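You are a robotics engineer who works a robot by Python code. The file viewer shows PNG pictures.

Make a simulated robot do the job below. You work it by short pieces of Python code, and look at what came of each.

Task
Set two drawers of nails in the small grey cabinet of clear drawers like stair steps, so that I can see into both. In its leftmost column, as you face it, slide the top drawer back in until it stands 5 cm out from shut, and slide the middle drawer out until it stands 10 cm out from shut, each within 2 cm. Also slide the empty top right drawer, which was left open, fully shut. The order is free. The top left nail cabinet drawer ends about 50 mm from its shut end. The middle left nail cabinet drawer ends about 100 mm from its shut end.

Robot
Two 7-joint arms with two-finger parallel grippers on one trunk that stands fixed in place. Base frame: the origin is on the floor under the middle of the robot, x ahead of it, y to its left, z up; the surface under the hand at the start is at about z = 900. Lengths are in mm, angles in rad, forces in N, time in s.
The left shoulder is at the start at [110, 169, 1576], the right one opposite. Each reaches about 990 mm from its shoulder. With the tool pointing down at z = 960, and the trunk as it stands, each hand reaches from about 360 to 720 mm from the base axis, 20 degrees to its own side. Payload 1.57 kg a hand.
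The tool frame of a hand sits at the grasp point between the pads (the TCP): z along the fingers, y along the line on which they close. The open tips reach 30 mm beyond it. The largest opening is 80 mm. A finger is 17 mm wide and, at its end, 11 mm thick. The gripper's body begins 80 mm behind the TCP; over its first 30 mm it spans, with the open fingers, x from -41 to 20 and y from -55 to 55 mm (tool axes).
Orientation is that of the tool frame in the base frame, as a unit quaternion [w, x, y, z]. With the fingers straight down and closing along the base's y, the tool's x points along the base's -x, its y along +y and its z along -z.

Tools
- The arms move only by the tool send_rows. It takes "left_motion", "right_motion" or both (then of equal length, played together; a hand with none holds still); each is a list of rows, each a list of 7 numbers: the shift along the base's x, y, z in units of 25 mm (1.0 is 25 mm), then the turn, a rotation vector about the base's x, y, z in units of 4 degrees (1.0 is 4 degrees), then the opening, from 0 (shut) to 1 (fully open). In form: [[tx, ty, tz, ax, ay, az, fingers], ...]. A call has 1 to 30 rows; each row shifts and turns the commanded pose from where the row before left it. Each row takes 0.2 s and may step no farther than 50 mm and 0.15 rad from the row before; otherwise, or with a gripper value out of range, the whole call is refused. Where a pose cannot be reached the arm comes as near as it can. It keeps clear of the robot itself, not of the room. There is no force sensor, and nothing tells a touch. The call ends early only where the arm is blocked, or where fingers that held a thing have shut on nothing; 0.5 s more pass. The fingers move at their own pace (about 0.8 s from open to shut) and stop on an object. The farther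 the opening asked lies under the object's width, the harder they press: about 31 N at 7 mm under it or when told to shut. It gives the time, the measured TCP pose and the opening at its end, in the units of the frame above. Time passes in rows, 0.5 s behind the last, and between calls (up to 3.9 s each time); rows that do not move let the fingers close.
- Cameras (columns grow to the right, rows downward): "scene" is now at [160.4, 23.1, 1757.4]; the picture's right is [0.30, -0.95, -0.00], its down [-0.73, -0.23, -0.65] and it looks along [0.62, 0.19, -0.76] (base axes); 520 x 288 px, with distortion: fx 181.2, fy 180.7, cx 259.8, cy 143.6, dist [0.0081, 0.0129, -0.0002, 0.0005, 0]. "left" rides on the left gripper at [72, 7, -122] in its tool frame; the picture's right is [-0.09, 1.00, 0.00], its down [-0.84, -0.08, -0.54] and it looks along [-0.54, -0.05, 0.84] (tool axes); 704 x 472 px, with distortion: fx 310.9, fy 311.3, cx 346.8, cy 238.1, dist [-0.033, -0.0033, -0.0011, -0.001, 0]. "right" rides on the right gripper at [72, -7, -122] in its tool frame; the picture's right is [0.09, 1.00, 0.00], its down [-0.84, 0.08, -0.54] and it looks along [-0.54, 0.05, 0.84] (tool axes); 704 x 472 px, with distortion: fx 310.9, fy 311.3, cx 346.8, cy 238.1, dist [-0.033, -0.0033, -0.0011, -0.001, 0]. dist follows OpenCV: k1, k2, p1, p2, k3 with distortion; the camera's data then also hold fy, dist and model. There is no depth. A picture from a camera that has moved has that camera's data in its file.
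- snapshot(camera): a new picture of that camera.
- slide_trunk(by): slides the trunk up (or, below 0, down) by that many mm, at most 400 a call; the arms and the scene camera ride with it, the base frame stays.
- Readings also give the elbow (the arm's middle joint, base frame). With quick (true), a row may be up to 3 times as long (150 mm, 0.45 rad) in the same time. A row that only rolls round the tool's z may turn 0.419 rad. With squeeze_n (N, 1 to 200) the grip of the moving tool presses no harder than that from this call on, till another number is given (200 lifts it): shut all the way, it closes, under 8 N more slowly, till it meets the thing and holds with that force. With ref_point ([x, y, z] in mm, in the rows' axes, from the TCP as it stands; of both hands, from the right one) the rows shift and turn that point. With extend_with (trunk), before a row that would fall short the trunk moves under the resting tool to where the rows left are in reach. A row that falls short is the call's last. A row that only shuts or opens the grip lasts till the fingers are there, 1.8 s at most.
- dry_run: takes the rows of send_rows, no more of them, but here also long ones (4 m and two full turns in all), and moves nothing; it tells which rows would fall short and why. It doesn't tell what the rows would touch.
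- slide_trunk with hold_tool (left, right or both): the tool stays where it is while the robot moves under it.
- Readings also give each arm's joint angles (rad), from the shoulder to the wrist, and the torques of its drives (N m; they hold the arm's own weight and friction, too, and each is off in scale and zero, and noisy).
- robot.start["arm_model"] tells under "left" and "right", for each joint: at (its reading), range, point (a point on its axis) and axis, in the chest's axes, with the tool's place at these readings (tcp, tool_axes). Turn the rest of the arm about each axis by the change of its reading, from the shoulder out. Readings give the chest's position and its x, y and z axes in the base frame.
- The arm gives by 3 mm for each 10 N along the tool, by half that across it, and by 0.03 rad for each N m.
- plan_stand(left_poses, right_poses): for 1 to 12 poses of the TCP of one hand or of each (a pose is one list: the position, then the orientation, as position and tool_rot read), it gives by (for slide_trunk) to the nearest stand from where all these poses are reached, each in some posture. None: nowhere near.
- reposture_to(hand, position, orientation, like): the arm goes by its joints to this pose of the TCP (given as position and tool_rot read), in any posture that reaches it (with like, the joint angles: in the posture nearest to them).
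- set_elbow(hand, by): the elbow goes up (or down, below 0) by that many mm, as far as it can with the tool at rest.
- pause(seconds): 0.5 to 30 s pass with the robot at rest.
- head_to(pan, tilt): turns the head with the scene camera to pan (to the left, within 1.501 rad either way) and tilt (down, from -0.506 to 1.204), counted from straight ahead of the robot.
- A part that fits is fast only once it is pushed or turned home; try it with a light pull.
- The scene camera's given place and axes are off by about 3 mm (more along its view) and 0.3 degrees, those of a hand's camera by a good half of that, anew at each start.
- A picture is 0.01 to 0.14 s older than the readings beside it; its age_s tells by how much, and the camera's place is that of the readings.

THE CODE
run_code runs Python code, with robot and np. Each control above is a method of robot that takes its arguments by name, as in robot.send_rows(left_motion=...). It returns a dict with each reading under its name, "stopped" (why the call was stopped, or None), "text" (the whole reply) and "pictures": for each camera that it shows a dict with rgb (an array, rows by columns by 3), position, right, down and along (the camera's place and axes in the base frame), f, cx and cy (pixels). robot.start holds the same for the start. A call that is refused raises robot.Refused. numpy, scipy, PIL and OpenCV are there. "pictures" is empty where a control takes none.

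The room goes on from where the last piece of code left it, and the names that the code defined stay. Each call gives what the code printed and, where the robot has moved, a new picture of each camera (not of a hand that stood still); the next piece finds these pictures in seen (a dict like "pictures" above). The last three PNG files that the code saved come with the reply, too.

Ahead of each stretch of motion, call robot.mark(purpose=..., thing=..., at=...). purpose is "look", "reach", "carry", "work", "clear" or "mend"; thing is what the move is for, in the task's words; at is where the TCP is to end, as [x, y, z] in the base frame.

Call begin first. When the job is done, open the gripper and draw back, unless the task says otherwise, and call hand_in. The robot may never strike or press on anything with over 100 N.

Request:
begin()

```text
The code runs in /workdir/runs/start0.
t: 0.0
left_position: [671.7, 240.9, 1291.9]
left_tool_rot: [0.0, -0.001, 1.0, 0.0]
left_opening: 79.8
left_joint angles: [0.834, 0.599, -0.452, 0.094, 0.201, -0.693, 0.159]
left_joint torques: [0.3, 11.81, 1.58, 3.43, 0.02, -0.06, -0.05]
left_elbow: [475.6, 269.5, 1509.5]
right_position: [644.7, -269.5, 1322.5]
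right_tool_rot: [-0.001, 0.0, 1.0, 0.001]
right_opening: 80.0
right_joint angles: [1.026, 0.651, -0.515, 0.084, 0.374, -0.691, 0.159]
right_joint torques: [-0.07, 10.04, 2.6, 3.18, -0.01, 0.0, 0.06]
right_elbow: [451.0, -296.7, 1538.7]
trunk travel left (down, up): [-890.0, 0.0]
chest position: [5.8, 1.7, 1491.0]
chest axes: [[1.0, 0.0004, -0.0033], [-0.0004, 1.0, 0.0001], [0.0033, -0.0001, 1.0]]
head pan, tilt: [0.302, 0.864]
at 0 s; pictures: scene, right, left
```

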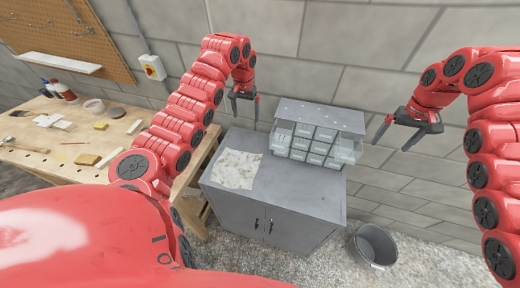

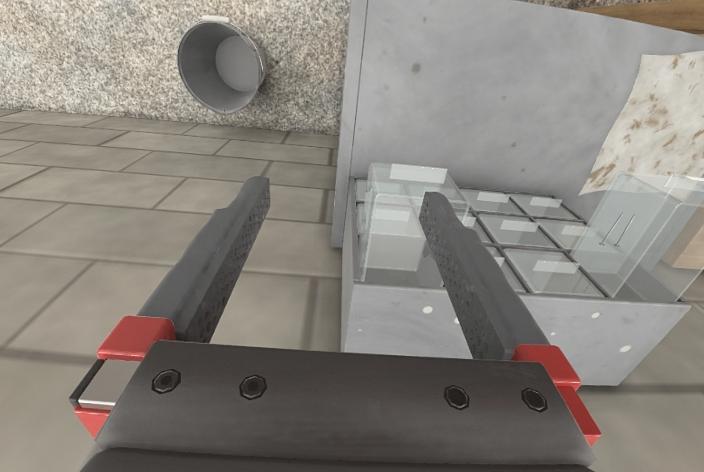

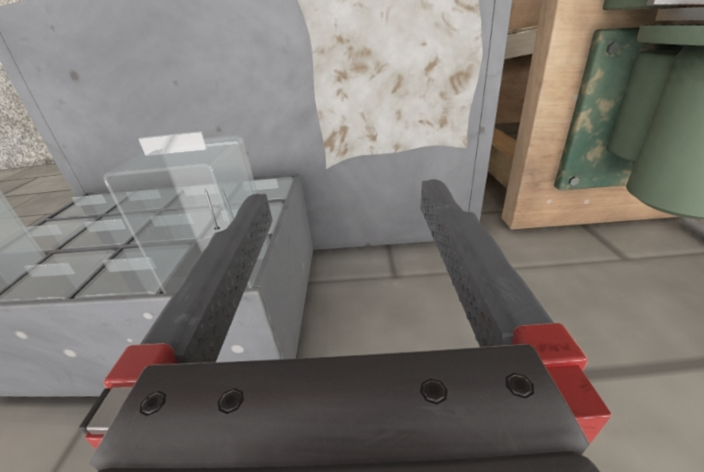

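```python
import numpy as np, cv2
from PIL import Image
S=robot.start
print(S.keys())
P0=S['pictures']
for k,p in P0.items():
    print(k,{a:(b if a!='rgb' else b.shape) for a,b in p.items()})
print(S['arm_model'])
def crop(p,x0,y0,x1,y1,s,name,grid=None):
    im=Image.fromarray(np.asarray(p['rgb']).astype(np.uint8)).crop((x0,y0,x1,y1)).resize((int((x1-x0)*s),int((y1-y0)*s)),Image.BICUBIC)
    im.save(name)
crop(P0['scene'],240,80,400,200,7,'a.png')
crop(P0['right'],330,130,704,400,3.5,'b.png')
crop(P0['left'],0,100,340,400,3.5,'c.png')
```

```text
dict_keys(['stopped', 'text', 't', 'left_position', 'left_tool_rot', 'left_opening', 'left_joint angles', 'left_joint torques', 'left_elbow', 'right_position', 'right_tool_rot', 'right_opening', 'right_joint angles', 'right_joint torques', 'right_elbow', 'trunk travel left (down, up)', 'chest position', 'chest axes', 'head pan, tilt', 'pictures', 'arm_model'])
scene {'position': array([ 160.4,   23.1, 1757.4]), 'right': array([ 0.2986, -0.9544, -0.0011]), 'down': array([-0.7278, -0.2269, -0.6472]), 'along': array([ 0.6174,  0.194 , -0.7624]), 'f': 181.2, 'cx': 259.8, 'cy': 143.6, 'fy': 180.7, 'dist': array([ 0.0081,  0.0129, -0.0002,  0.0005,  0.    ]), 'model': 'radial', 'age_s': 0.036, 'rgb': (288, 520, 3)}
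right {'position': array([ 573.1, -276.1, 1444. ]), 'right': array([-9.140e-02,  9.958e-01,  8.000e-04]), 'down': array([0.8373, 0.0764, 0.5413]), 'along': array([ 0.539 ,  0.0502, -0.8408]), 'f': 310.9, 'cx': 346.8, 'cy': 238.1, 'fy': 311.3, 'dist': array([-0.033 , -0.0033, -0.0011, -0.001 ,  0.    ]), 'model': 'radial', 'age_s': 0.038, 'rgb': (472, 704, 3)}
left {'position': array([ 599.5,  247.9, 1413.7]), 'right': array([ 9.260e-02,  9.957e-01, -1.000e-04]), 'down': array([ 0.8382, -0.0778,  0.5398]), 'along': array([ 0.5374, -0.0502, -0.8418]), 'f': 310.9, 'cx': 346.8, 'cy': 238.1, 'fy': 311.3, 'dist': array([-0.033 , -0.0033, -0.0011, -0.001 ,  0.    ]), 'model': 'radial', 'age_s': 0.035, 'rgb': (472, 704, 3)}
{'left': {'at': [0.83374, 0.59795, -0.45256, 0.09495, 0.20071, -0.69272, 0.15882], 'range': [[-2.46091, 2.46091], [-0.41888, 0.64577], [-0.62832, 0.62832], [-0.29671, 0.64577], [-2.86234, 2.86234], [-0.68068, 0.68068], [-3.00197, 3.00197]], 'point': [[104.7, 169.5, 85.9], [163.0, 233.2, -67.6], [253.3, 295.2, -43.1], [472.0, 271.2, 20.3], [521.6, 263.3, 48.5], [661.0, 241.0, 21.0], [661.4, 241.0, -39.0]], 'axis': [[-0.0033, 0.0001, 1.0], [2.2215, -2.0162, 0.0076], [-0.3037, -0.3272, 1.9495], [-0.2311, -3.9322, -0.6959], [-0.8602, 0.1375, -0.4911], [-0.4728, -2.9625, -0.0011], [-0.006, 0.0006, 1.0]], 'slides': [False, False, False, False, False, False, False], 'tcp': [662.3, 240.9, -194.0], 'tool_axes': [[-1.0, -0.0005, -0.006], [-0.0005, 1.0, -0.0006], [0.006, -0.0006, -1.0]]}, 'right': {'at': [1.02643, 0.65048, -0.51557, 0.08395, 0.37333, -0.69202, 0.159], 'range': [[-2.46091, 2.46091], [-0.41888, 0.64577], [-0.62832, 0.62832], [-0.29671, 0.64577], [-2.86234, 2.86234], [-0.68068, 0.68068], [-3.00197, 3.00197]], 'point': [[104.7, -169.2, 85.9], [152.0, -246.5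, -60.1], [227.9, -317.4, -19.8], [445.3, -300.0, 51.1], [494.9, -292.0, 79.2], [634.3, -269.6, 51.4], [634.7, -269.6, -8.6]], 'axis': [[0.0033, -0.0001, -1.0], [-2.5664, -1.5536, -0.0084], [0.3909, -0.6357, -1.8556], [-0.1132, -3.7898, 1.2745], [0.8612, 0.1387, 0.4889], [0.476, -2.962, 0.0017], [0.0058, 0.0004, -1.0]], 'slides': [False, False, False, False, False, False, False], 'tcp': [635.6, -269.6, -163.6], 'tool_axes': [[-1.0, -0.0004, -0.0058], [-0.0004, 1.0, 0.0004], [0.0058, 0.0004, -1.0]]}}
at 0 s; pictures: a.png, b.png, c.png
```

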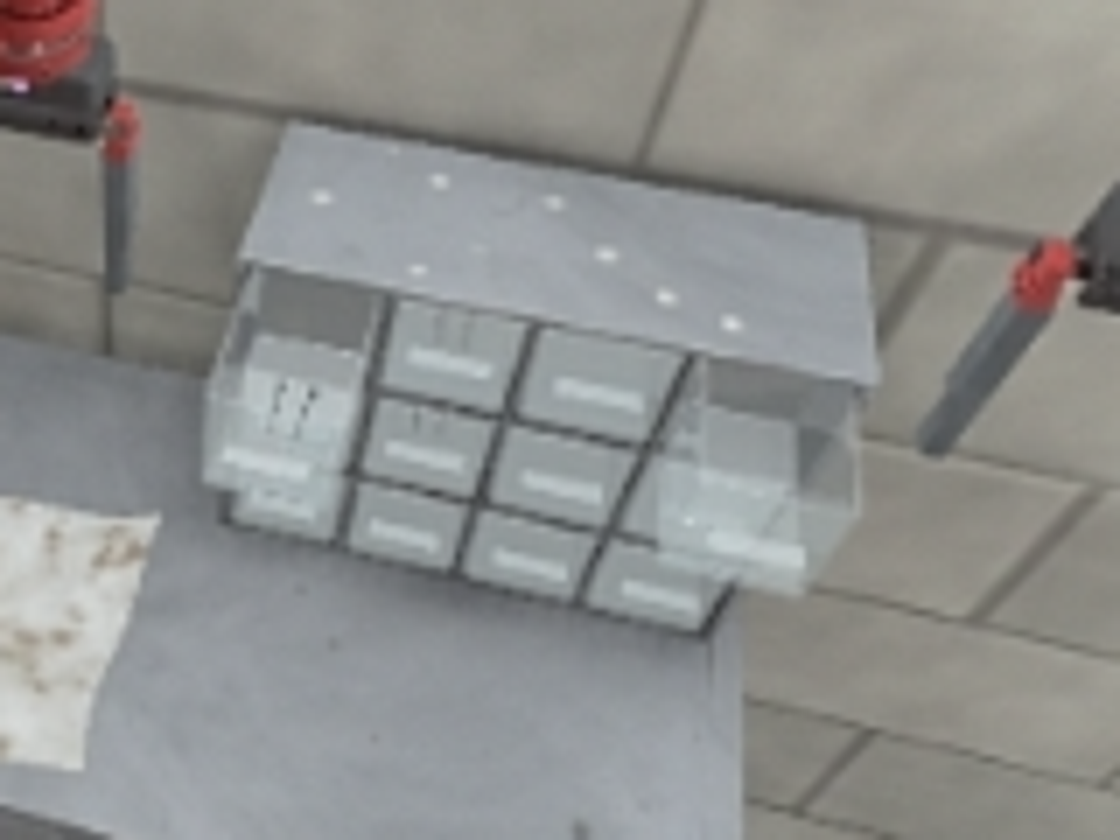

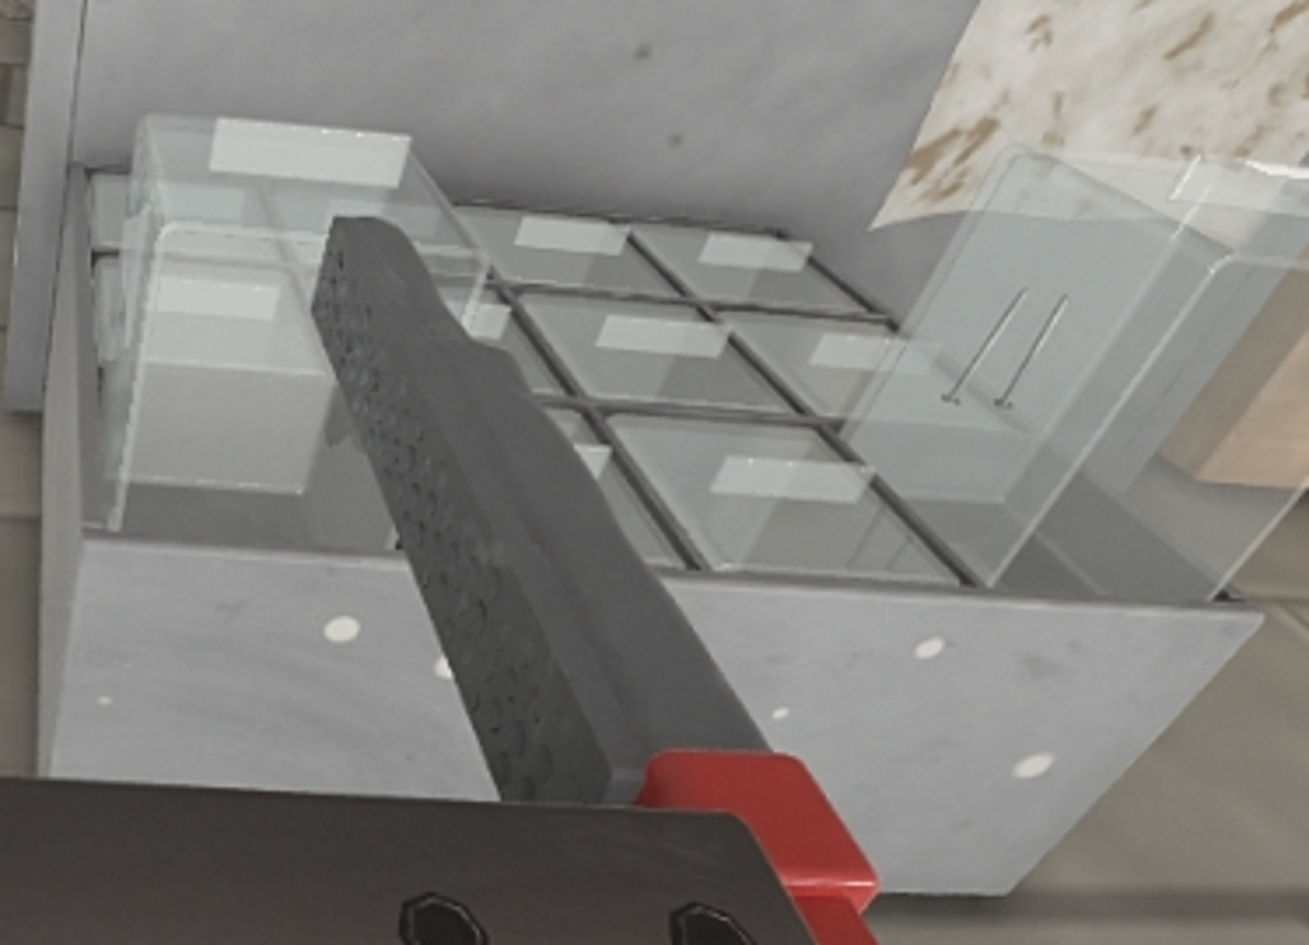

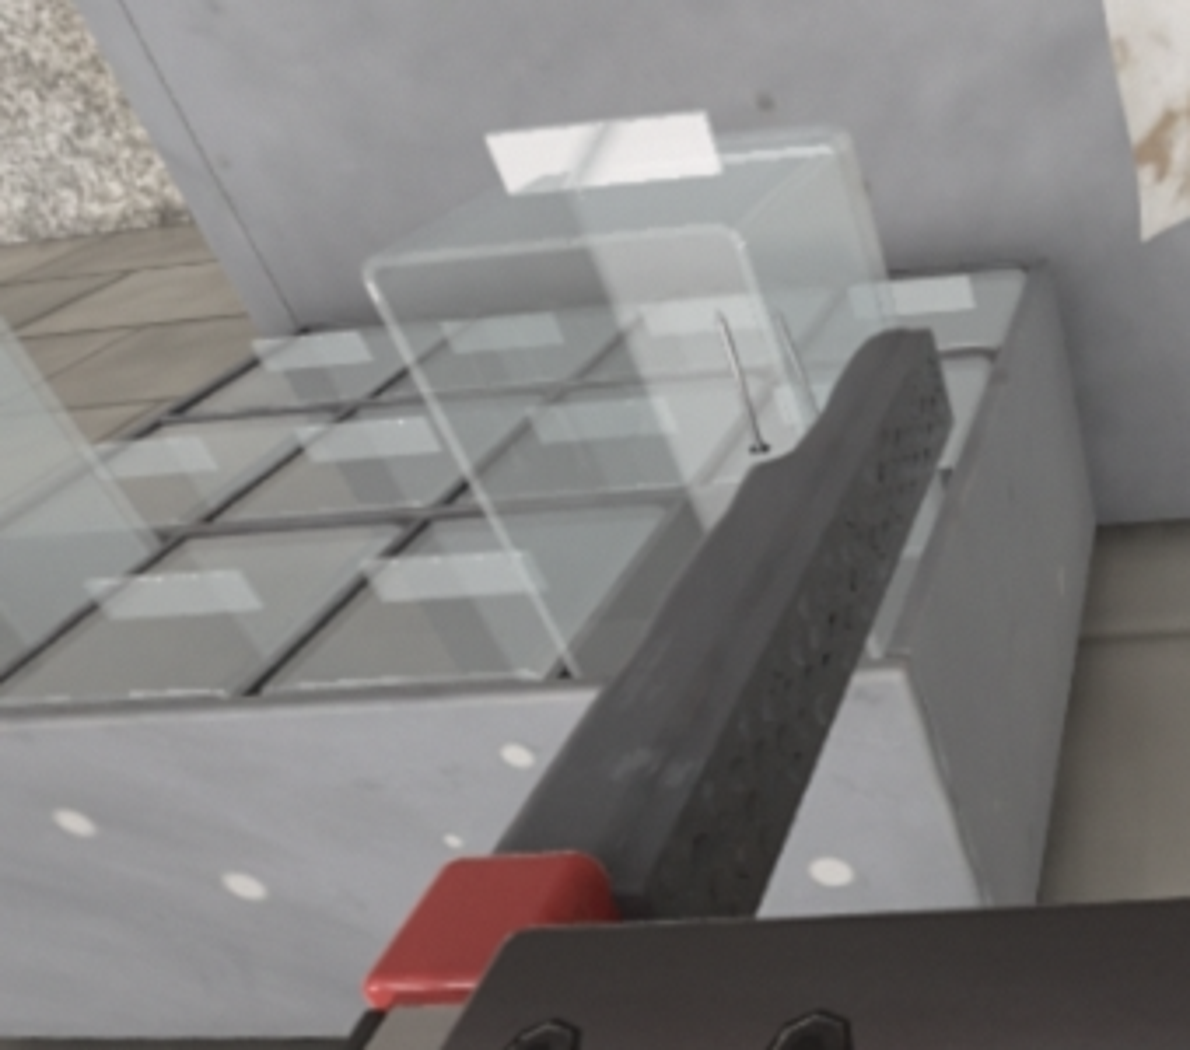

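```python
def K(p): return np.array([[p['f'],0,p['cx']],[0,p['fy'],p['cy']],[0,0,1.]])
def Rm(p): return np.array([p['right'],p['down'],p['along']])
def ray(p,u,v):
    x=cv2.undistortPoints(np.array([[[u,v]]],float),K(p),np.array(p['dist'],float))[0,0]
    d=Rm(p).T@np.array([x[0],x[1],1]); return np.array(p['position'],float),d/np.linalg.norm(d)
def proj(p,X):
    X=np.atleast_2d(np.array(X,float)); c=(X-p['position'])@Rm(p).T
    return cv2.projectPoints(c,np.zeros(3),np.zeros(3),K(p),np.array(p['dist'],float))[0][:,0]
def tri(*obs):
    A=np.zeros((3,3));b=np.zeros(3)
    for p,u,v in obs:
        o,d=ray(p,u,v);M=np.eye(3)-np.outer(d,d);A+=M;b+=M@o
    X=np.linalg.solve(A,b)
    return X.round(1),[np.round(proj(p,X)[0]-[u,v],1) for p,u,v in obs]
def hit(p,u,v,ax,val):
    o,d=ray(p,u,v);return (o+d*(val-o[ax])/d[ax]).round(1)
s=lambda u,v:(P0['scene'],240+u/7-.5,80+v/7-.5)
r=lambda u,v:(P0['right'],330+u/3.5-.5,130+v/3.5-.5)
l=lambda u,v:(P0['left'],u/3.5-.5,100+v/3.5-.5)
print('top front left',tri(s(240,260),r(1263,614),l(908,668)))
print('top front right',tri(s(878,385),r(82,537)))
print('top back left',tri(s(288,123),r(1008,892)))
print('bottom front left',tri(s(222,522),l(1042,262)))
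print('bottom front right',tri(s(708,640),r(75,163),l(300,328)))
print('spot1',tri(s(321,197),r(1033,766),l(830,871)))
print('spot2',tri(s(417,270),r(929,648),l(517,755)))
print('spot3',tri(s(731,323),r(341,628)))
print('TL tab outer right',tri(s(222,455+5),l(706,112)))
print('TL tab outer -y',tri(r(1198,157),l(486,135)))
print('TL tab inner -y',tri(r(1170,198),l(509,194)))
print('TL top front -y',tri(r(1228,255),l(368,267)))
print('nail head',tri(r(950,400),l(759,447)))
print('col2 top tab outer -y',tri(r(727,457),l(362,563)))
print('col2 top tab outer +y',tri(r(878,466),l(524,552)))
print('col2 mid tab outer -y',tri(r(609,316),l(530,410)))
print('col2 bot tab outer +y',tri(r(812,242),l(553,313)))
print('cross 23 top',tri(r(592,406),l(190,527)))
print('cross 12 top',tri(r(815,418),l(432,513)))
```

```text
top front left (array([ 787.5,  150.2, 1198.4]), [array([0.4, 0.3]), array([1.4, 0.3]), array([1.6, 0.6])])
top front right (array([ 800.6, -247.2, 1186.2]), [array([0.1, 0.9]), array([1. , 3.6])])
top back left (array([ 952.3,  157.9, 1193.9]), [array([-0. ,  0.1]), array([0.1, 0.5])])
bottom front left (array([779.7, 148.7, 923.8]), [array([ 0.1, -0. ]), array([ 0.1, -0.2])])
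bottom front right (array([ 785. , -243.2,  909.8]), [array([1. , 1.2]), array([3. , 1.9]), array([0.6, 1.3])])
spot1 (array([ 863.4,  109.5, 1201.5]), [array([1. , 0.5]), array([2.7, 0.6]), array([3.4, 0.4])])
spot2 (array([ 807.5,   34.8, 1201.7]), [array([0.9, 0.6]), array([3. , 0.9]), array([3.2, 0.6])])
spot3 (array([ 827.2, -159.4, 1190.5]), [array([-0.1,  0.7]), array([0.4, 2.6])])
TL tab outer right (array([ 650. ,  125.8, 1159.8]), [array([-0.,  0.]), array([-0.2,  0.2])])
TL tab outer -y (array([ 651.5,   67.5, 1153. ]), [array([ 0.3, -0.6]), array([0.2, 0.7])])
TL tab inner -y (array([ 665.3,   67. , 1153. ]), [array([-0.,  0.]), array([-0., -0.])])
TL top front -y (array([ 668.2,   53. , 1189.1]), [array([-0.2,  0.5]), array([-0.2, -0.6])])
nail head (array([ 765.9,   82.5, 1109.1]), [array([ 0. , -0.3]), array([-0. ,  0.3])])
col2 top tab outer -y (array([ 770.6,  -30.3, 1152.3]), [array([0., 0.]), array([-0. , -0.1])])
col2 top tab outer +y (array([ 769.5,   24.2, 1153.6]), [array([-0. ,  0.5]), array([-0.1, -0.6])])
col2 mid tab outer -y (array([ 770.8,  -29.5, 1054.9]), [array([-0. ,  0.1]), array([-0. , -0.1])])
col2 bot tab outer +y (array([ 720.3,   17.5, 1084.6]), [array([-0.4,  1.6]), array([-0.4, -1.8])])
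cross 23 top (array([ 755.7,  -82.6, 1149. ]), [array([ 0.1, -0.5]), array([0. , 0.5])])
cross 12 top (array([ 756.3,   -2.5, 1148. ]), [array([-0.1,  0.9]), array([-0.1, -1. ])])
at 0 s; pictures: none, as the robot has not moved
```

```python
from PIL import ImageDraw
def overlay(p,box,s,segs,name,pts=[]):
    x0,y0,x1,y1=box
    im=Image.fromarray(np.asarray(p['rgb']).astype(np.uint8)).crop(box).resize((int((x1-x0)*s),int((y1-y0)*s)),Image.BICUBIC)
    d=ImageDraw.Draw(im)
    for poly,c in segs:
        poly=np.array(poly,float)
        Q=np.concatenate([np.linspace(poly[i],poly[i+1],8) for i in range(len(poly)-1)])
        if (((Q-p['position'])@p['along'])<20).any(): continue
        q=(proj(p,Q)+.5-[x0,y0])*s
        d.line([tuple(a) for a in q],fill=c,width=1)
    for X in pts:
        q=(proj(p,X)[0]+.5-[x0,y0])*s
        d.ellipse([q[0]-3,q[1]-3,q[0]+3,q[1]+3],outline='yellow')
    im.save(name)
def model(xf=786,y0=96,py=98,z0=1153,pz=97.5,outs={(0,0):120,(0,3):100},tw=27.5,td=15,dw=45,up=40,dn=47):
    segs=[]
    for i in range(3):
        for j in range(4):
            x=xf-outs.get((i,j),0);y=y0-py*j;z=z0-pz*i
            segs.append(([[x,y-tw,z],[x-td,y-tw,z],[x-td,y+tw,z],[x,y+tw,z],[x,y-tw,z]],'red'))
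            segs.append(([[x,y-dw,z-dn],[x,y-dw,z+up],[x,y+dw,z+up],[x,y+dw,z-dn],[x,y-dw,z-dn]],'blue'))
    return segs
m=model()
overlay(P0['scene'],(240,80,400,200),7,m,'a.png')
overlay(P0['right'],(330,130,704,400),3.5,m,'b.png')
overlay(P0['left'],(0,100,340,400),3.5,m,'c.png')
```

```text
at 0 s; pictures: a.png, b.png, c.png
```

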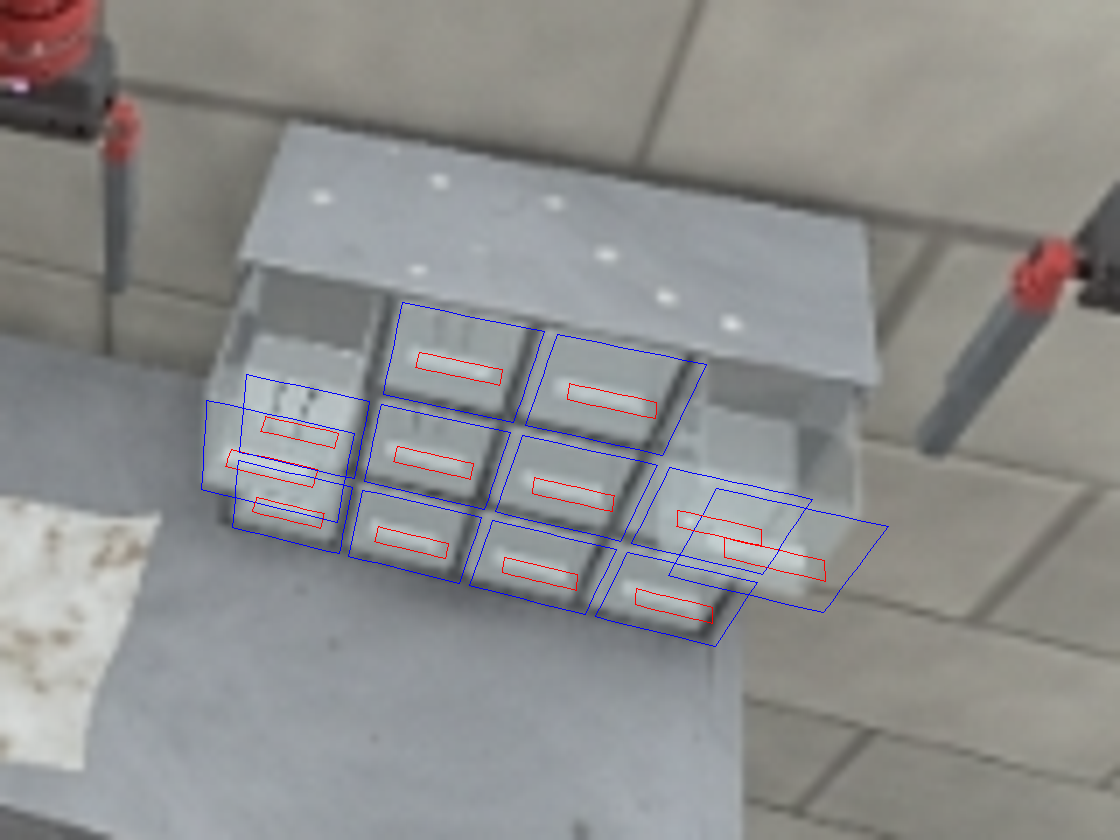

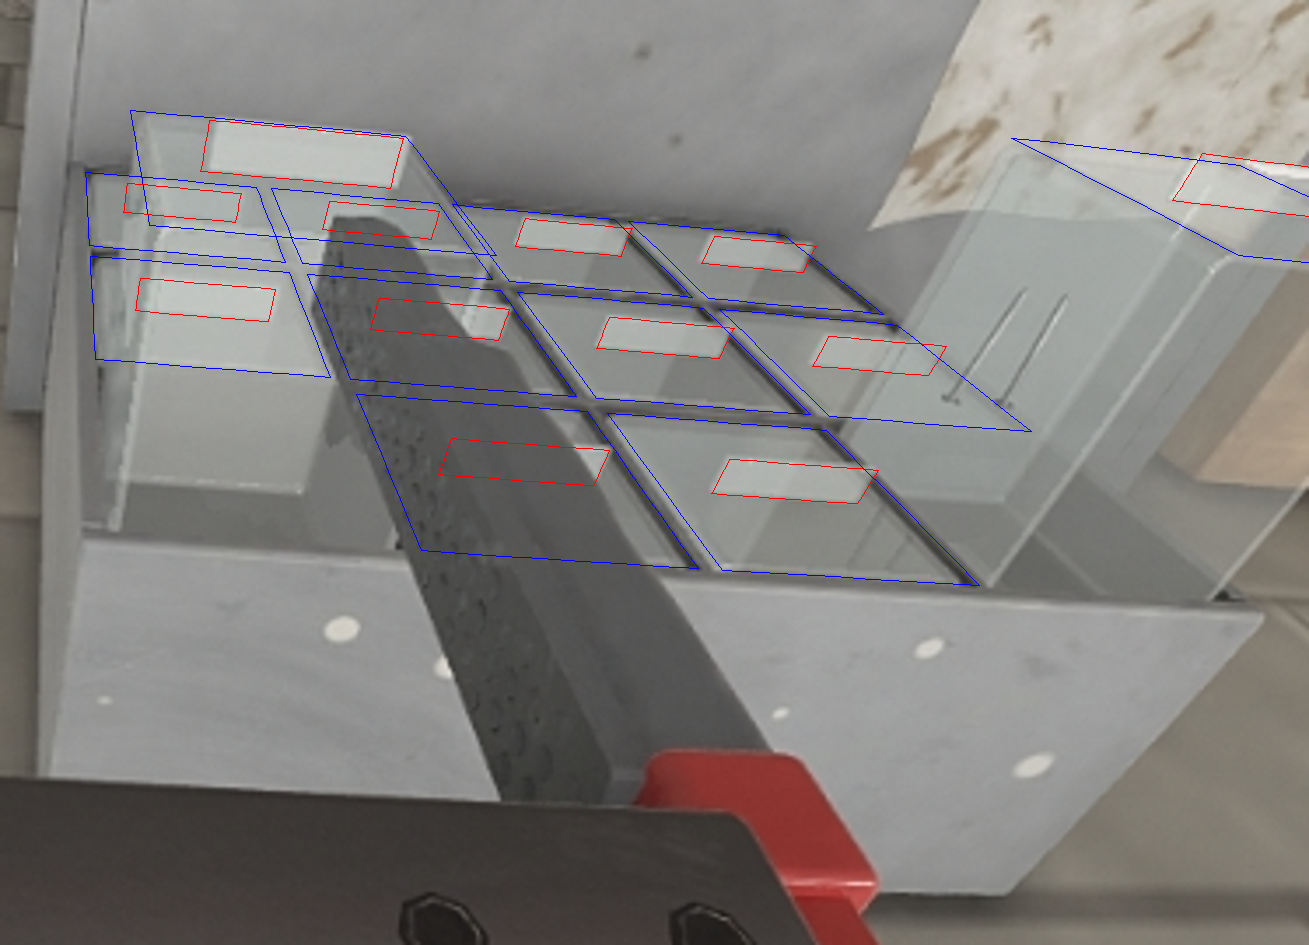

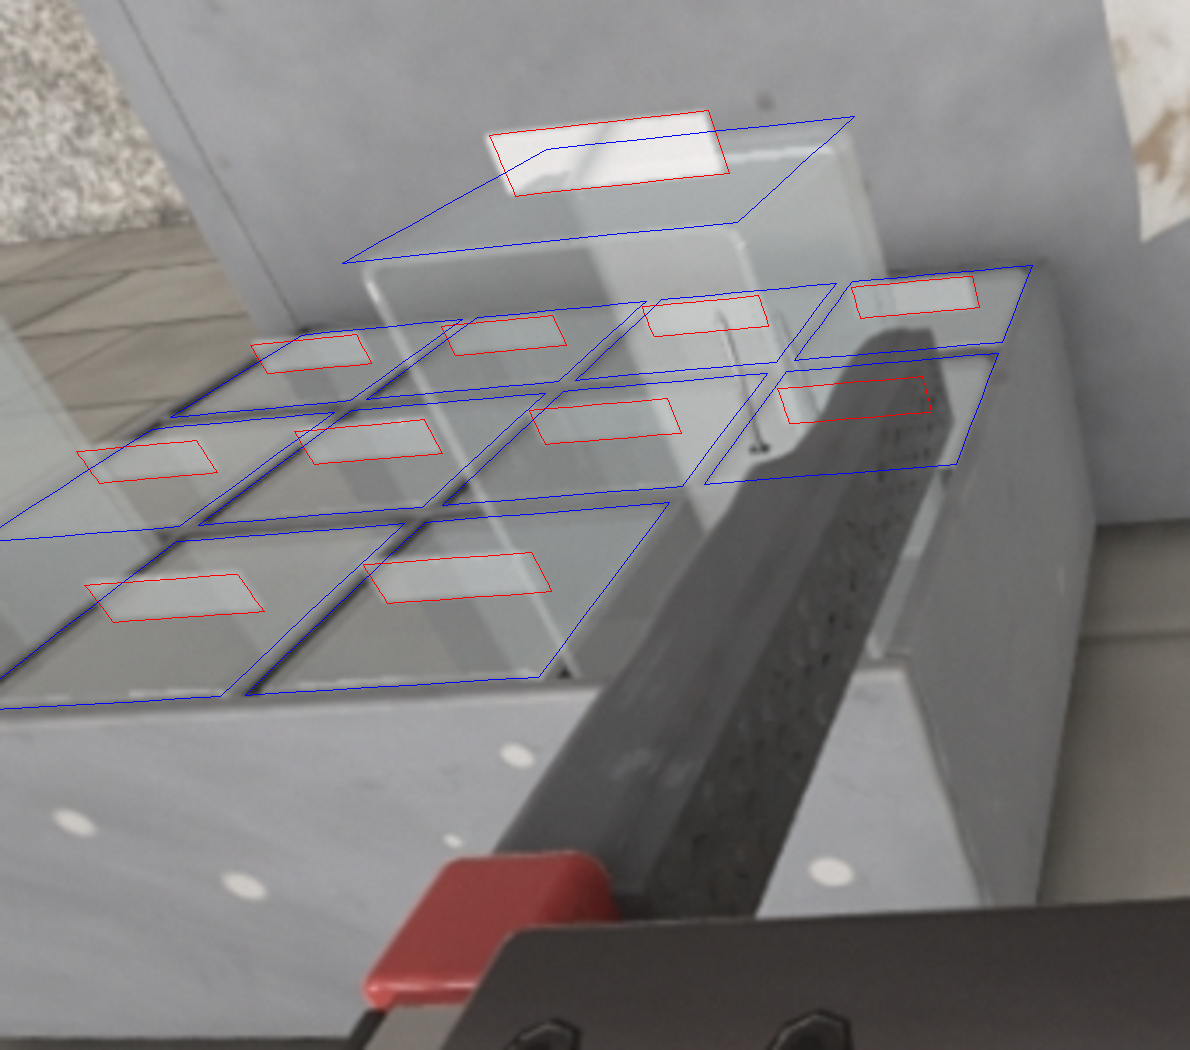

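```python
from scipy.spatial.transform import Rotation as Rot, Slerp
def q2R(q): return Rot.from_quat([q[1],q[2],q[3],q[0]])
def R2q(R): q=R.as_quat(); return [float(q[3]),float(q[0]),float(q[1]),float(q[2])]
def axes(y,z):
    y=np.array(y,float);z=np.array(z,float);y/=np.linalg.norm(y);z/=np.linalg.norm(z)
    return Rot.from_matrix(np.array([np.cross(y,z),y,z]).T)
RA=axes([0,0,1],[1,0,0]);RB=axes([0,0,-1],[1,0,0])
for nm,R in (('A',RA),('B',RB)):
    L=[[*p,*R2q(R)] for p in ([590,95,1153],[690,95,1153],[660,95,1055],[752,95,1055],[600,95,1055])]
    try:
        o=robot.plan_stand(left_poses=L);print(nm,o['text'])
    except Exception as e: print(nm,e)
for a in (0,20,30,45,60):
    R=axes([0,1,0],[np.cos(np.radians(a)),0,-np.sin(np.radians(a))])
    L=[[*p,*R2q(R)] for p in ([620,-196,1175],[760,-196,1175])]
    o=robot.plan_stand(right_poses=L);print(a,o['text'])
```

```text
A by: -100.0
B by: -100.0
0 by: 0.0
20 by: 0.0
30 by: 0.0
45 by: 0.0
60 by: 0.0
at 0 s; pictures: scene
```

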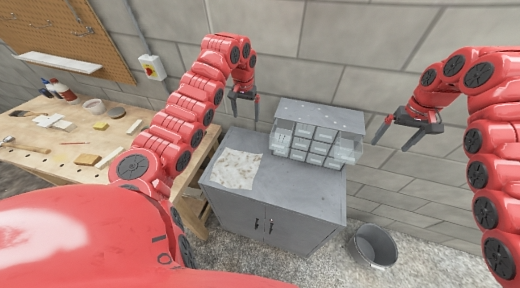

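```python
AM=S['arm_model']
def fk(side,q,dz=0,full=False):
    m=AM[side];R=np.eye(3);t=np.zeros(3);pts=[]
    for i in range(7):
        a=np.array(m['axis'][i]);p=np.array(m['point'][i])
        pts.append(R@p+t)
        Ri=Rot.from_rotvec(a*(q[i]-m['at'][i])).as_matrix()
        t=t+R@(p-Ri@p);R=R@Ri
    C=np.array(S['chest axes']).T;c=np.array(S['chest position'])+[0,0,dz]
    P=C@(R@np.array(m['tcp'])+t)+c;Rt=C@R@np.array(m['tool_axes']).T
    if full: return P,Rt,[C@p+c for p in pts]
    return P,Rt
print(fk('left',S['left_joint angles'],full=True))
from scipy.optimize import least_squares
def ik(side,P,R,q0,dz=0,w=1.0):
    rg=np.array(AM[side]['range'])
    def f(q):
        p,Rt=fk(side,q,dz)
        return np.r_[p-P,300*(Rot.from_matrix(Rt)*R.inv()).as_rotvec(),w*(q-q0)*np.linalg.norm(AM[side]['axis'],axis=1)]
    o=least_squares(f,np.clip(q0,rg[:,0]+1e-3,rg[:,1]-1e-3),bounds=(rg[:,0],rg[:,1]))
    return o.x,np.linalg.norm(o.fun[:6])
def rows_from(poses,P,R):
    rows=[]
    for p,r_,g in poses:
        rows.append([*((np.array(p)-P)/25),*(np.degrees((r_*R.inv()).as_rotvec())/4),g]);P=np.array(p,float);R=r_
    return [[float(x) for x in r_] for r_ in rows]
def ease(n):
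    t=np.arange(1,n+1)/n; return 0.5*t+0.5*(3*t*t-2*t**3)
def bez(C,t):
    C=[np.array(c,float) for c in C]
    while len(C)>1: C=[(1-t)*C[i]+t*C[i+1] for i in range(len(C)-1)]
    return C[0]
def path(C,R0,R1,n,g0,g1=None):
    if g1 is None:g1=g0
    sl=Slerp([0,1],Rot.concatenate([R0,R1]))
    return [(bez(C,t),sl(min(t,1)),float(np.clip(g0+(g1-g0)*t,0,1))) for t in ease(n)]
PL=np.array(S['left_position']);RL=q2R(S['left_tool_rot']);PR=np.array(S['right_position']);RR=q2R(S['right_tool_rot'])
np.set_printoptions(precision=2,suppress=True,linewidth=150)
for nm,R in (('A',RA),('B',RB)):
    ps=path([PL,[560,200,1230],[580,95,1170]],RL,R,20,1,0)
    print(nm,robot.dry_run(left_motion=rows_from(ps,PL,RL))['text'])
    for dz in (0,-100,-200,-300):
        q=np.array(S['left_joint angles']);e=[]
        for p,r_,g in path([PL+[0,0,dz],[560,200,1200],[580,95,1170]],RL,R,20,1,0):
            q,er=ik('left',p,r_,q,dz);e.append(er)
        print(nm,dz,'maxerr',max(e))
        for p in ([580,95,1170],[706,95,1170],[660,95,1055],[752,95,1055],[652,95,1055],[590,95,1055]):
            q,er=ik('left',np.array(p),R,q,dz);print('   ',p,q,round(er,1),fk('left',q,dz,True)[2][3])
```

```text
(array([ 666.72704352,  243.86785385, 1295.28319467]), array([[-1.00001921e+00, -2.95688762e-03,  3.95049324e-04],
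       [-2.95228905e-03,  9.99994450e-01,  1.76965820e-03],
       [-4.00529335e-04,  1.77014060e-03, -1.00002199e+00]]), [array([ 110.71567,  171.23329, 1576.57144]), array([ 168.46706586,  234.98697752, 1422.88542   ]), array([ 258.75541244,  296.98725071, 1447.42946215]), array([ 477.561757  ,  273.2280212 , 1510.55720122]), array([ 527.31399724,  265.37862929, 1538.50265233]), array([ 666.6321727 ,  243.45836002, 1510.28790954]), array([ 666.6957933 ,  243.60063078, 1450.28645143])])
A left hand would fall short: row 3, 4, 5, 6, 7, 8, 9, 10, 11, 12, 13, 14, 15, 16, 17, 18, 19, 20 (row 3: joint 3, 6 at its end (1 is at the shoulder); short by 8.0 mm and 0.07 rad; another posture of the arm reaches the last pose; with extend_with the robot looks for a place from which the rows are in reach)
A 0 maxerr 60.30076402985995
    [580, 95, 1170] [-2.46 -0.14  0.3  -0.17 -1.08 -0.13  2.05] 9.9 [ 180.21   95.28 1139.31]
    [706, 95, 1170] [-1.32  0.01  0.49  0.   -2.01 -0.21  1.89] 0.0 [ 300.81   88.12 1190.05]
    [660, 95, 1055] [-1.15  0.04  0.32 -0.01 -2.11 -0.32  1.79] 0.0 [ 273.06   76.77 1137.  ]
    [752, 95, 1055] [-0.51  0.18  0.17 -0.04 -2.79 -0.37  1.71] 0.0 [ 378.52   80.02 1161.2 ]
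    [652, 95, 1055] [-1.23  0.08  0.34 -0.12 -2.28 -0.38  2.1 ] 0.0 [ 282.04   37.75 1151.55]
    [590, 95, 1055] [-1.56  0.05  0.32 -0.2  -2.06 -0.38  2.34] 0.0 [ 221.97   15.3  1137.76]
A -100 maxerr 170.9779805135724
    [580, 95, 1170] [ 0.73  0.22 -0.63 -0.3  -2.86 -0.68  0.77] 157.9 [ 436.36  138.25 1201.05]
    [706, 95, 1170] [ 0.8   0.32 -0.63 -0.3  -2.86 -0.58  0.96] 72.9 [ 458.12  182.19 1244.49]
    [660, 95, 1055] [ 0.82  0.21 -0.62 -0.3  -2.86 -0.61  0.76] 68.0 [ 437.14  169.47 1195.68]
    [752, 95, 1055] [ 0.67  0.31 -0.53 -0.3  -2.86 -0.56  1.04] 13.2 [ 470.17  171.29 1215.33]
    [652, 95, 1055] [ 0.81  0.21 -0.62 -0.3  -2.86 -0.62  0.75] 73.6 [ 435.69  166.4  1193.23]
    [590, 95, 1055] [ 0.72  0.17 -0.59 -0.3  -2.86 -0.68  0.74] 116.0 [ 425.    134.29 1170.39]
A -200 maxerr 205.92100291405325
    [580, 95, 1170] [-0.04  0.65 -0.63 -0.3  -1.23 -0.42  0.98] 193.2 [ 342.56  -79.22 1317.56]
    [706, 95, 1170] [ 0.36  0.57 -0.63 -0.3  -2.   -0.42  1.25] 110.3 [ 438.55   38.27 1280.05]
    [660, 95, 1055] [ 0.78  0.26 -0.63 -0.3  -2.86 -0.62  0.85] 96.7 [ 448.33  165.45 1120.22]
    [752, 95, 1055] [ 0.74  0.37 -0.63 -0.3  -2.72 -0.53  1.08] 33.5 [ 466.21  169.67 1173.41]
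    [652, 95, 1055] [ 0.77  0.26 -0.63 -0.3  -2.86 -0.63  0.84] 102.2 [ 446.74  162.09 1117.1 ]
    [590, 95, 1055] [ 0.73  0.21 -0.63 -0.3  -2.86 -0.68  0.75] 144.1 [ 434.89  139.1  1098.55]
A -300 maxerr 188.88104687022994
    [580, 95, 1170] [-0.15  0.53 -0.63  0.65 -1.67 -0.57 -2.61] 76.4 [ 337.46 -105.79 1158.27]
    [706, 95, 1170] [ 0.12  0.35 -0.6   0.62 -0.87 -0.54 -2.42] 0.0 [ 403.79  -32.62 1057.06]
    [660, 95, 1055] [ 0.17  0.14 -0.63  0.65 -0.31 -0.44 -2.66] 26.2 [337.06 -33.84 971.65]
    [752, 95, 1055] [ 0.3   0.19 -0.6   0.55 -0.41 -0.39 -2.42] 0.0 [385.24   7.64 977.65]
    [652, 95, 1055] [ 0.18  0.12 -0.63  0.65 -0.26 -0.43 -2.68] 32.9 [331.75 -33.74 967.44]
    [590, 95, 1055] [ 0.28 -0.05 -0.63  0.65  0.41 -0.4  -3.  ] 68.9 [263.56 -35.46 940.58]
B left hand would fall short: row 4, 5, 6, 7, 8, 9, 10, 11, 12, 13, 14, 15, 16, 17, 18, 19, 20 (row 4: joint 3, 6 at its end (1 is at the shoulder); short by 13.0 mm and 0.105 rad; another posture of the arm reaches the last pose; with extend_with the robot looks for a place from which the rows are in reach)
B 0 maxerr 91.31080191771835
    [580, 95, 1170] [ 2.41 -0.2  -0.29 -0.24 -1.01  0.14 -0.1 ] 0.0 [ 248.67  246.23 1155.04]
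    [706, 95, 1170] [ 1.67 -0.26 -0.63 -0.01 -1.66  0.08  0.88] 0.2 [ 351.82  179.34 1270.97]
    [660, 95, 1055] [ 1.19 -0.08 -0.55  0.07 -1.29  0.18  1.23] 0.0 [ 348.56  151.   1210.53]
    [752, 95, 1055] [ 0.5   0.15 -0.37  0.17 -0.41  0.09  1.32] 0.0 [ 400.84  128.7  1185.26]
    [652, 95, 1055] [ 0.99  0.09 -0.48 -0.03 -0.51  0.27  0.93] 0.0 [ 387.82  205.87 1203.01]
    [590, 95, 1055] [ 1.1   0.07 -0.47 -0.11 -0.55  0.35  0.79] 0.0 [ 372.12  229.61 1191.  ]
B -100 maxerr 144.94430447502864
    [580, 95, 1170] [ 2.13 -0.2  -0.45 -0.28 -0.49  0.23 -0.43] 0.0 [ 295.55  257.15 1095.73]
    [706, 95, 1170] [ 1.97 -0.29 -0.56 -0.09 -0.89  0.06 -0.05] 0.0 [ 341.85  214.77 1163.5 ]
    [660, 95, 1055] [ 1.91 -0.2  -0.51 -0.11 -1.19  0.12  0.44] 0.0 [ 322.49  228.31 1116.99]
    [752, 95, 1055] [ 1.72 -0.3  -0.63 -0.   -1.96  0.06  1.04] 44.8 [ 353.94  172.83 1185.93]
    [652, 95, 1055] [ 1.59 -0.4  -0.63  0.13 -2.61  0.2   1.5 ] 0.0 [ 352.94  107.85 1226.32]
    [590, 95, 1055] [ 1.53 -0.42 -0.63  0.22 -2.7   0.31  1.61] 6.3 [ 348.62   87.94 1236.51]
B -200 maxerr 280.7547377098677
    [580, 95, 1170] [ 1.21  0.65 -0.63  0.4   0.49 -0.68  2.08] 280.8 [ 421.92  311.34 1317.56]
    [706, 95, 1170] [ 0.07  0.23 -0.46  0.65 -0.47 -0.51  0.83] 0.0 [ 390.41  -15.11 1050.03]
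    [660, 95, 1055] [ 0.11  0.07 -0.37  0.65 -0.05 -0.41  0.86] 0.0 [301.54  11.91 959.31]
    [752, 95, 1055] [ 0.2   0.14 -0.36  0.53 -0.13 -0.33  0.99] 0.0 [368.41  45.18 979.25]
    [652, 95, 1055] [ 0.17  0.04 -0.44  0.65  0.01 -0.41  0.7 ] 0.0 [291.91  -0.52 974.59]
    [590, 95, 1055] [ 0.34 -0.13 -0.63  0.65  0.48 -0.43  0.05] 3.0 [ 238.72  -38.73 1044.14]
B -300 maxerr 211.7982975977669
    [580, 95, 1170] [ 1.28  0.65 -0.63  0.45  0.53 -0.68  2.13] 211.8 [ 411.43  332.64 1217.56]
    [706, 95, 1170] [-0.02  0.36 -0.4   0.65 -0.73 -0.61  0.89] 0.0 [ 445.37  -22.33 1025.83]
    [660, 95, 1055] [ 0.17  0.14 -0.63  0.65 -0.31 -0.44  0.48] 26.2 [337.07 -33.79 971.63]
    [752, 95, 1055] [ 0.3   0.19 -0.6   0.55 -0.41 -0.39  0.72] 0.0 [385.24   7.68 977.64]
    [652, 95, 1055] [ 0.18  0.12 -0.63  0.65 -0.26 -0.43  0.46] 32.9 [331.77 -33.68 967.42]
    [590, 95, 1055] [ 0.29 -0.06 -0.63  0.65  0.44 -0.41  0.11] 68.7 [259.92 -35.73 940.54]
at 0 s; pictures: scene
```

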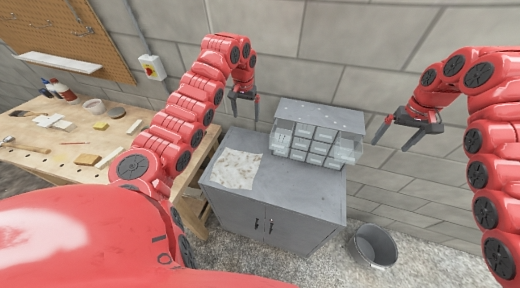

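```python
rg=np.array(AM['left']['range']);mid=rg.mean(1);half=(rg[:,1]-rg[:,0])/2
def ikc(side,P,R,q0,dz=0,w=3.0):
    def f(q):
        p,Rt=fk(side,q,dz)
        return np.r_[p-P,300*(Rot.from_matrix(Rt)*R.inv()).as_rotvec(),w*((q-mid)/half)**2]
    o=least_squares(f,np.clip(q0,rg[:,0]+1e-3,rg[:,1]-1e-3),bounds=(rg[:,0],rg[:,1]),max_nfev=80)
    return o.x,np.linalg.norm(o.fun[:6])
for nm,R,q7 in (('A',RA,-1.5),('B',RB,1.5)):
  for dz in (0,-100):
    for q1 in (0.0,0.5,1.0):
        q=np.array([q1,0,-0.3*q1,0.35,0,-0.1,q7])
        print(nm,dz,q1)
        for p in ([600,95,1170],[706,95,1170],[670,95,1055],[752,95,1055],[652,95,1055],[590,95,1055]):
            q,er=ik('left',np.array(p),R,q,dz);print('   ',p,q,round(er,1),fk('left',q,dz,True)[2][3])
for nm,R in (('A',RA),('B',RB)):
    for p in ([600,95,1170],[706,95,1170],[670,95,1055],[752,95,1055],[652,95,1055],[590,95,1055]):
        print(nm,p,robot.plan_stand(left_poses=[[*p,*R2q(R)]])['text'])
```

```text
A 0 0.0
    [600, 95, 1170] [-0.17 -0.01 -0.08  0.64 -0.2  -0.32 -1.61] 0.0 [ 211.47   91.57 1089.28]
    [706, 95, 1170] [-0.09  0.09 -0.08  0.54 -0.18 -0.28 -1.6 ] 0.0 [ 309.33   93.26 1109.71]
    [670, 95, 1055] [-0.02  0.04 -0.1   0.43 -0.17 -0.09 -1.61] 0.0 [ 268.53   96.57 1098.16]
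    [752, 95, 1055] [ 0.11  0.14 -0.15  0.3  -0.12 -0.02 -1.72] 0.0 [ 364.15  107.33 1136.28]
    [652, 95, 1055] [-0.01  0.02 -0.1   0.45 -0.08 -0.1  -1.69] 0.0 [ 249.7    99.59 1094.1 ]
    [590, 95, 1055] [-0.05 -0.04 -0.1   0.51 -0.08 -0.11 -1.68] 0.0 [ 186.78   98.87 1089.51]
A 0 0.5
    [600, 95, 1170] [-0.02 -0.02 -0.16  0.64 -0.01 -0.31 -1.89] 0.0 [ 209.46   70.8  1097.6 ]
    [706, 95, 1170] [ 0.04  0.08 -0.17  0.53 -0.05 -0.27 -1.87] 0.0 [ 307.94   78.56 1116.51]
    [670, 95, 1055] [ 0.02  0.04 -0.1   0.43  0.01 -0.09 -1.78] 0.0 [ 268.58  103.99 1097.46]
    [752, 95, 1055] [ 0.1   0.14 -0.13  0.31  0.01 -0.02 -1.81] 0.0 [ 363.68  114.5  1133.84]
    [652, 95, 1055] [ 0.03  0.02 -0.1   0.45  0.05 -0.1  -1.82] 0.0 [ 249.82  104.71 1093.75]
    [590, 95, 1055] [-0.   -0.04 -0.09  0.5   0.06 -0.11 -1.81] 0.0 [ 186.91  103.53 1089.38]
A 0 1.0
    [600, 95, 1170] [ 0.09 -0.03 -0.22  0.63  0.17 -0.3  -2.13] 0.0 [ 208.19   56.37 1107.64]
    [706, 95, 1170] [ 0.16  0.06 -0.24  0.53  0.07 -0.26 -2.1 ] 0.0 [ 306.68   69.04 1125.37]
    [670, 95, 1055] [ 0.07  0.04 -0.1   0.43  0.16 -0.09 -1.93] 0.0 [ 268.9   110.64 1096.92]
    [752, 95, 1055] [ 0.1   0.14 -0.11  0.31  0.13 -0.02 -1.9 ] 0.0 [ 363.91  121.48 1132.28]
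    [652, 95, 1055] [ 0.06  0.02 -0.1   0.45  0.18 -0.1  -1.94] 0.0 [ 250.08  109.77 1093.4 ]
    [590, 95, 1055] [ 0.04 -0.04 -0.09  0.5   0.2  -0.11 -1.94] 0.0 [ 187.14  108.18 1089.19]
A -100 0.0
    [600, 95, 1170] [-0.66 -0.05  0.61  0.65 -0.32 -0.54 -0.22] 0.1 [ 299.19  261.96 1132.69]
    [706, 95, 1170] [-0.7   0.06  0.56  0.52 -0.18 -0.4  -0.39] 0.0 [ 343.83  208.01 1123.02]
    [670, 95, 1055] [-0.71  0.01  0.31  0.46 -0.71 -0.3  -0.35] 0.0 [ 278.66  164.99 1029.71]
    [752, 95, 1055] [-0.59  0.13  0.24  0.37 -0.67 -0.2  -0.51] 0.0 [ 346.41  110.35 1046.41]
    [652, 95, 1055] [-0.66  0.01  0.26  0.5  -0.7  -0.31 -0.48] 0.0 [ 263.05  165.91 1018.29]
    [590, 95, 1055] [-0.71 -0.05  0.23  0.55 -0.82 -0.35 -0.49] 0.0 [ 211.38  182.84 1008.69]
A -100 0.5
    [600, 95, 1170] [-0.66 -0.05  0.61  0.65 -0.32 -0.54 -0.22] 0.1 [ 299.18  261.95 1132.65]
    [706, 95, 1170] [-0.7   0.06  0.56  0.52 -0.18 -0.4  -0.39] 0.0 [ 343.83  208.01 1123.  ]
    [670, 95, 1055] [-0.71  0.01  0.31  0.46 -0.71 -0.3  -0.35] 0.0 [ 278.66  164.98 1029.7 ]
    [752, 95, 1055] [-0.59  0.13  0.24  0.37 -0.67 -0.2  -0.51] 0.0 [ 346.41  110.35 1046.41]
    [652, 95, 1055] [-0.66  0.01  0.26  0.5  -0.7  -0.31 -0.48] 0.0 [ 263.05  165.9  1018.28]
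    [590, 95, 1055] [-0.71 -0.05  0.23  0.55 -0.82 -0.35 -0.49] 0.0 [ 211.38  182.83 1008.68]
A -100 1.0
    [600, 95, 1170] [ 0.31 -0.09 -0.62  0.65  0.38 -0.42 -3.  ] 12.5 [ 250.66  -35.26 1137.  ]
    [706, 95, 1170] [ 0.42  0.02 -0.63  0.55  0.09 -0.34 -2.88] 0.0 [ 325.07    2.75 1145.4 ]
    [670, 95, 1055] [ 0.4  -0.02 -0.34  0.51  0.52 -0.25 -2.7 ] 0.0 [ 268.77   54.98 1036.2 ]
    [752, 95, 1055] [ 0.43  0.07 -0.35  0.41  0.39 -0.18 -2.6 ] 0.0 [ 345.62   92.01 1053.27]
    [652, 95, 1055] [ 0.37 -0.03 -0.33  0.53  0.51 -0.26 -2.65] 0.0 [ 252.18   50.97 1031.77]
    [590, 95, 1055] [ 0.34 -0.09 -0.29  0.58  0.62 -0.28 -2.64] 0.0 [ 193.11   42.84 1026.15]
B 0 0.0
    [600, 95, 1170] [-0.12 -0.01 -0.11  0.64 -0.14 -0.31  1.43] 0.0 [ 210.75   84.33 1091.48]
    [706, 95, 1170] [-0.05  0.09 -0.11  0.54 -0.14 -0.27  1.45] 0.0 [ 308.9    88.12 1111.39]
    [670, 95, 1055] [-0.01  0.04 -0.1   0.43 -0.11 -0.09  1.48] 0.0 [ 268.51   99.03 1097.9 ]
    [752, 95, 1055] [ 0.11  0.14 -0.14  0.3  -0.08 -0.02  1.39] 0.0 [ 363.91  109.55 1135.4 ]
    [652, 95, 1055] [-0.    0.02 -0.1   0.45 -0.04 -0.1   1.41] 0.0 [ 249.72  101.21 1093.98]
    [590, 95, 1055] [-0.04 -0.04 -0.1   0.51 -0.04 -0.11  1.42] 0.0 [ 186.81  100.34 1089.46]
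B 0 0.5
    [600, 95, 1170] [ 0.02 -0.02 -0.19  0.64  0.06 -0.3   1.16] 0.0 [ 208.95   65.34 1100.96]
    [706, 95, 1170] [ 0.08  0.07 -0.2   0.53 -0.01 -0.27  1.19] 0.0 [ 307.49   74.84 1119.43]
    [670, 95, 1055] [ 0.04  0.04 -0.1   0.43  0.06 -0.09  1.31] 0.0 [ 268.67  106.4  1097.25]
    [752, 95, 1055] [ 0.1   0.14 -0.12  0.31  0.05 -0.02  1.3 ] 0.0 [ 363.69  117.01 1133.2 ]
    [652, 95, 1055] [ 0.04  0.02 -0.1   0.45  0.09 -0.1   1.28] 0.0 [ 249.9   106.53 1093.62]
    [590, 95, 1055] [ 0.01 -0.04 -0.09  0.5   0.11 -0.11  1.28] 0.0 [ 186.98  105.21 1089.31]
B 0 1.0
    [600, 95, 1170] [ 0.13 -0.04 -0.24  0.63  0.22 -0.3   0.94] 0.0 [ 207.9    52.4  1111.18]
    [706, 95, 1170] [ 0.19  0.06 -0.26  0.52  0.11 -0.26  0.97] 0.0 [ 306.29   66.71 1128.52]
    [670, 95, 1055] [ 0.08  0.04 -0.1   0.43  0.21 -0.09  1.17] 0.0 [ 269.06  112.88 1096.73]
    [752, 95, 1055] [ 0.09  0.14 -0.1   0.3   0.17 -0.02  1.21] 0.0 [ 364.1   123.77 1131.9 ]
    [652, 95, 1055] [ 0.07  0.02 -0.1   0.45  0.22 -0.1   1.16] 0.0 [ 250.2   111.5  1093.28]
    [590, 95, 1055] [ 0.05 -0.05 -0.09  0.5   0.24 -0.1   1.16] 0.0 [ 187.25  109.78 1089.1 ]
B -100 0.0
    [600, 95, 1170] [-0.66 -0.05  0.61  0.65 -0.32 -0.54  2.92] 0.1 [ 299.15  262.   1132.67]
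    [706, 95, 1170] [-0.7   0.06  0.56  0.52 -0.18 -0.4   2.75] 0.0 [ 343.81  208.06 1123.02]
    [670, 95, 1055] [-0.71  0.01  0.31  0.46 -0.71 -0.3   2.79] 0.0 [ 278.65  165.02 1029.69]
    [752, 95, 1055] [-0.59  0.12  0.24  0.37 -0.67 -0.2   2.63] 0.0 [ 346.4   110.39 1046.4 ]
    [652, 95, 1055] [-0.66  0.01  0.26  0.5  -0.7  -0.31  2.66] 0.0 [ 263.04  165.94 1018.28]
    [590, 95, 1055] [-0.71 -0.05  0.23  0.55 -0.82 -0.35  2.66] 0.0 [ 211.36  182.87 1008.68]
B -100 0.5
    [600, 95, 1170] [ 0.32 -0.1  -0.63  0.65  0.41 -0.42  0.1 ] 10.7 [ 249.1   -36.44 1141.68]
    [706, 95, 1170] [ 0.42  0.02 -0.63  0.55  0.09 -0.34  0.26] 0.0 [ 325.08    2.78 1145.4 ]
    [670, 95, 1055] [ 0.4  -0.02 -0.34  0.51  0.52 -0.25  0.44] 0.0 [ 268.77   55.03 1036.18]
    [752, 95, 1055] [ 0.43  0.07 -0.35  0.41  0.39 -0.18  0.54] 0.0 [ 345.62   92.06 1053.25]
    [652, 95, 1055] [ 0.37 -0.03 -0.33  0.53  0.51 -0.26  0.49] 0.0 [ 252.18   51.02 1031.76]
    [590, 95, 1055] [ 0.34 -0.09 -0.29  0.58  0.62 -0.28  0.51] 0.0 [ 193.11   42.88 1026.14]
B -100 1.0
    [600, 95, 1170] [ 0.32 -0.1  -0.63  0.65  0.41 -0.42  0.1 ] 10.7 [ 249.1   -36.44 1141.68]
    [706, 95, 1170] [ 0.42  0.02 -0.63  0.55  0.09 -0.34  0.26] 0.0 [ 325.08    2.78 1145.4 ]
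    [670, 95, 1055] [ 0.4  -0.02 -0.34  0.51  0.52 -0.25  0.44] 0.0 [ 268.77   55.03 1036.18]
    [752, 95, 1055] [ 0.43  0.07 -0.35  0.41  0.39 -0.18  0.54] 0.0 [ 345.62   92.06 1053.25]
    [652, 95, 1055] [ 0.37 -0.03 -0.33  0.53  0.51 -0.26  0.49] 0.0 [ 252.18   51.02 1031.76]
    [590, 95, 1055] [ 0.34 -0.09 -0.29  0.58  0.62 -0.28  0.51] 0.0 [ 193.11   42.88 1026.14]
A [600, 95, 1170] by: 0.0
A [706, 95, 1170] by: 0.0
A [670, 95, 1055] by: -100.0
A [752, 95, 1055] by: -100.0
A [652, 95, 1055] by: 0.0
A [590, 95, 1055] by: 0.0
B [600, 95, 1170] by: 0.0
B [706, 95, 1170] by: 0.0
B [670, 95, 1055] by: -100.0
B [752, 95, 1055] by: -100.0
B [652, 95, 1055] by: 0.0
B [590, 95, 1055] by: 0.0
at 0 s; pictures: scene
```

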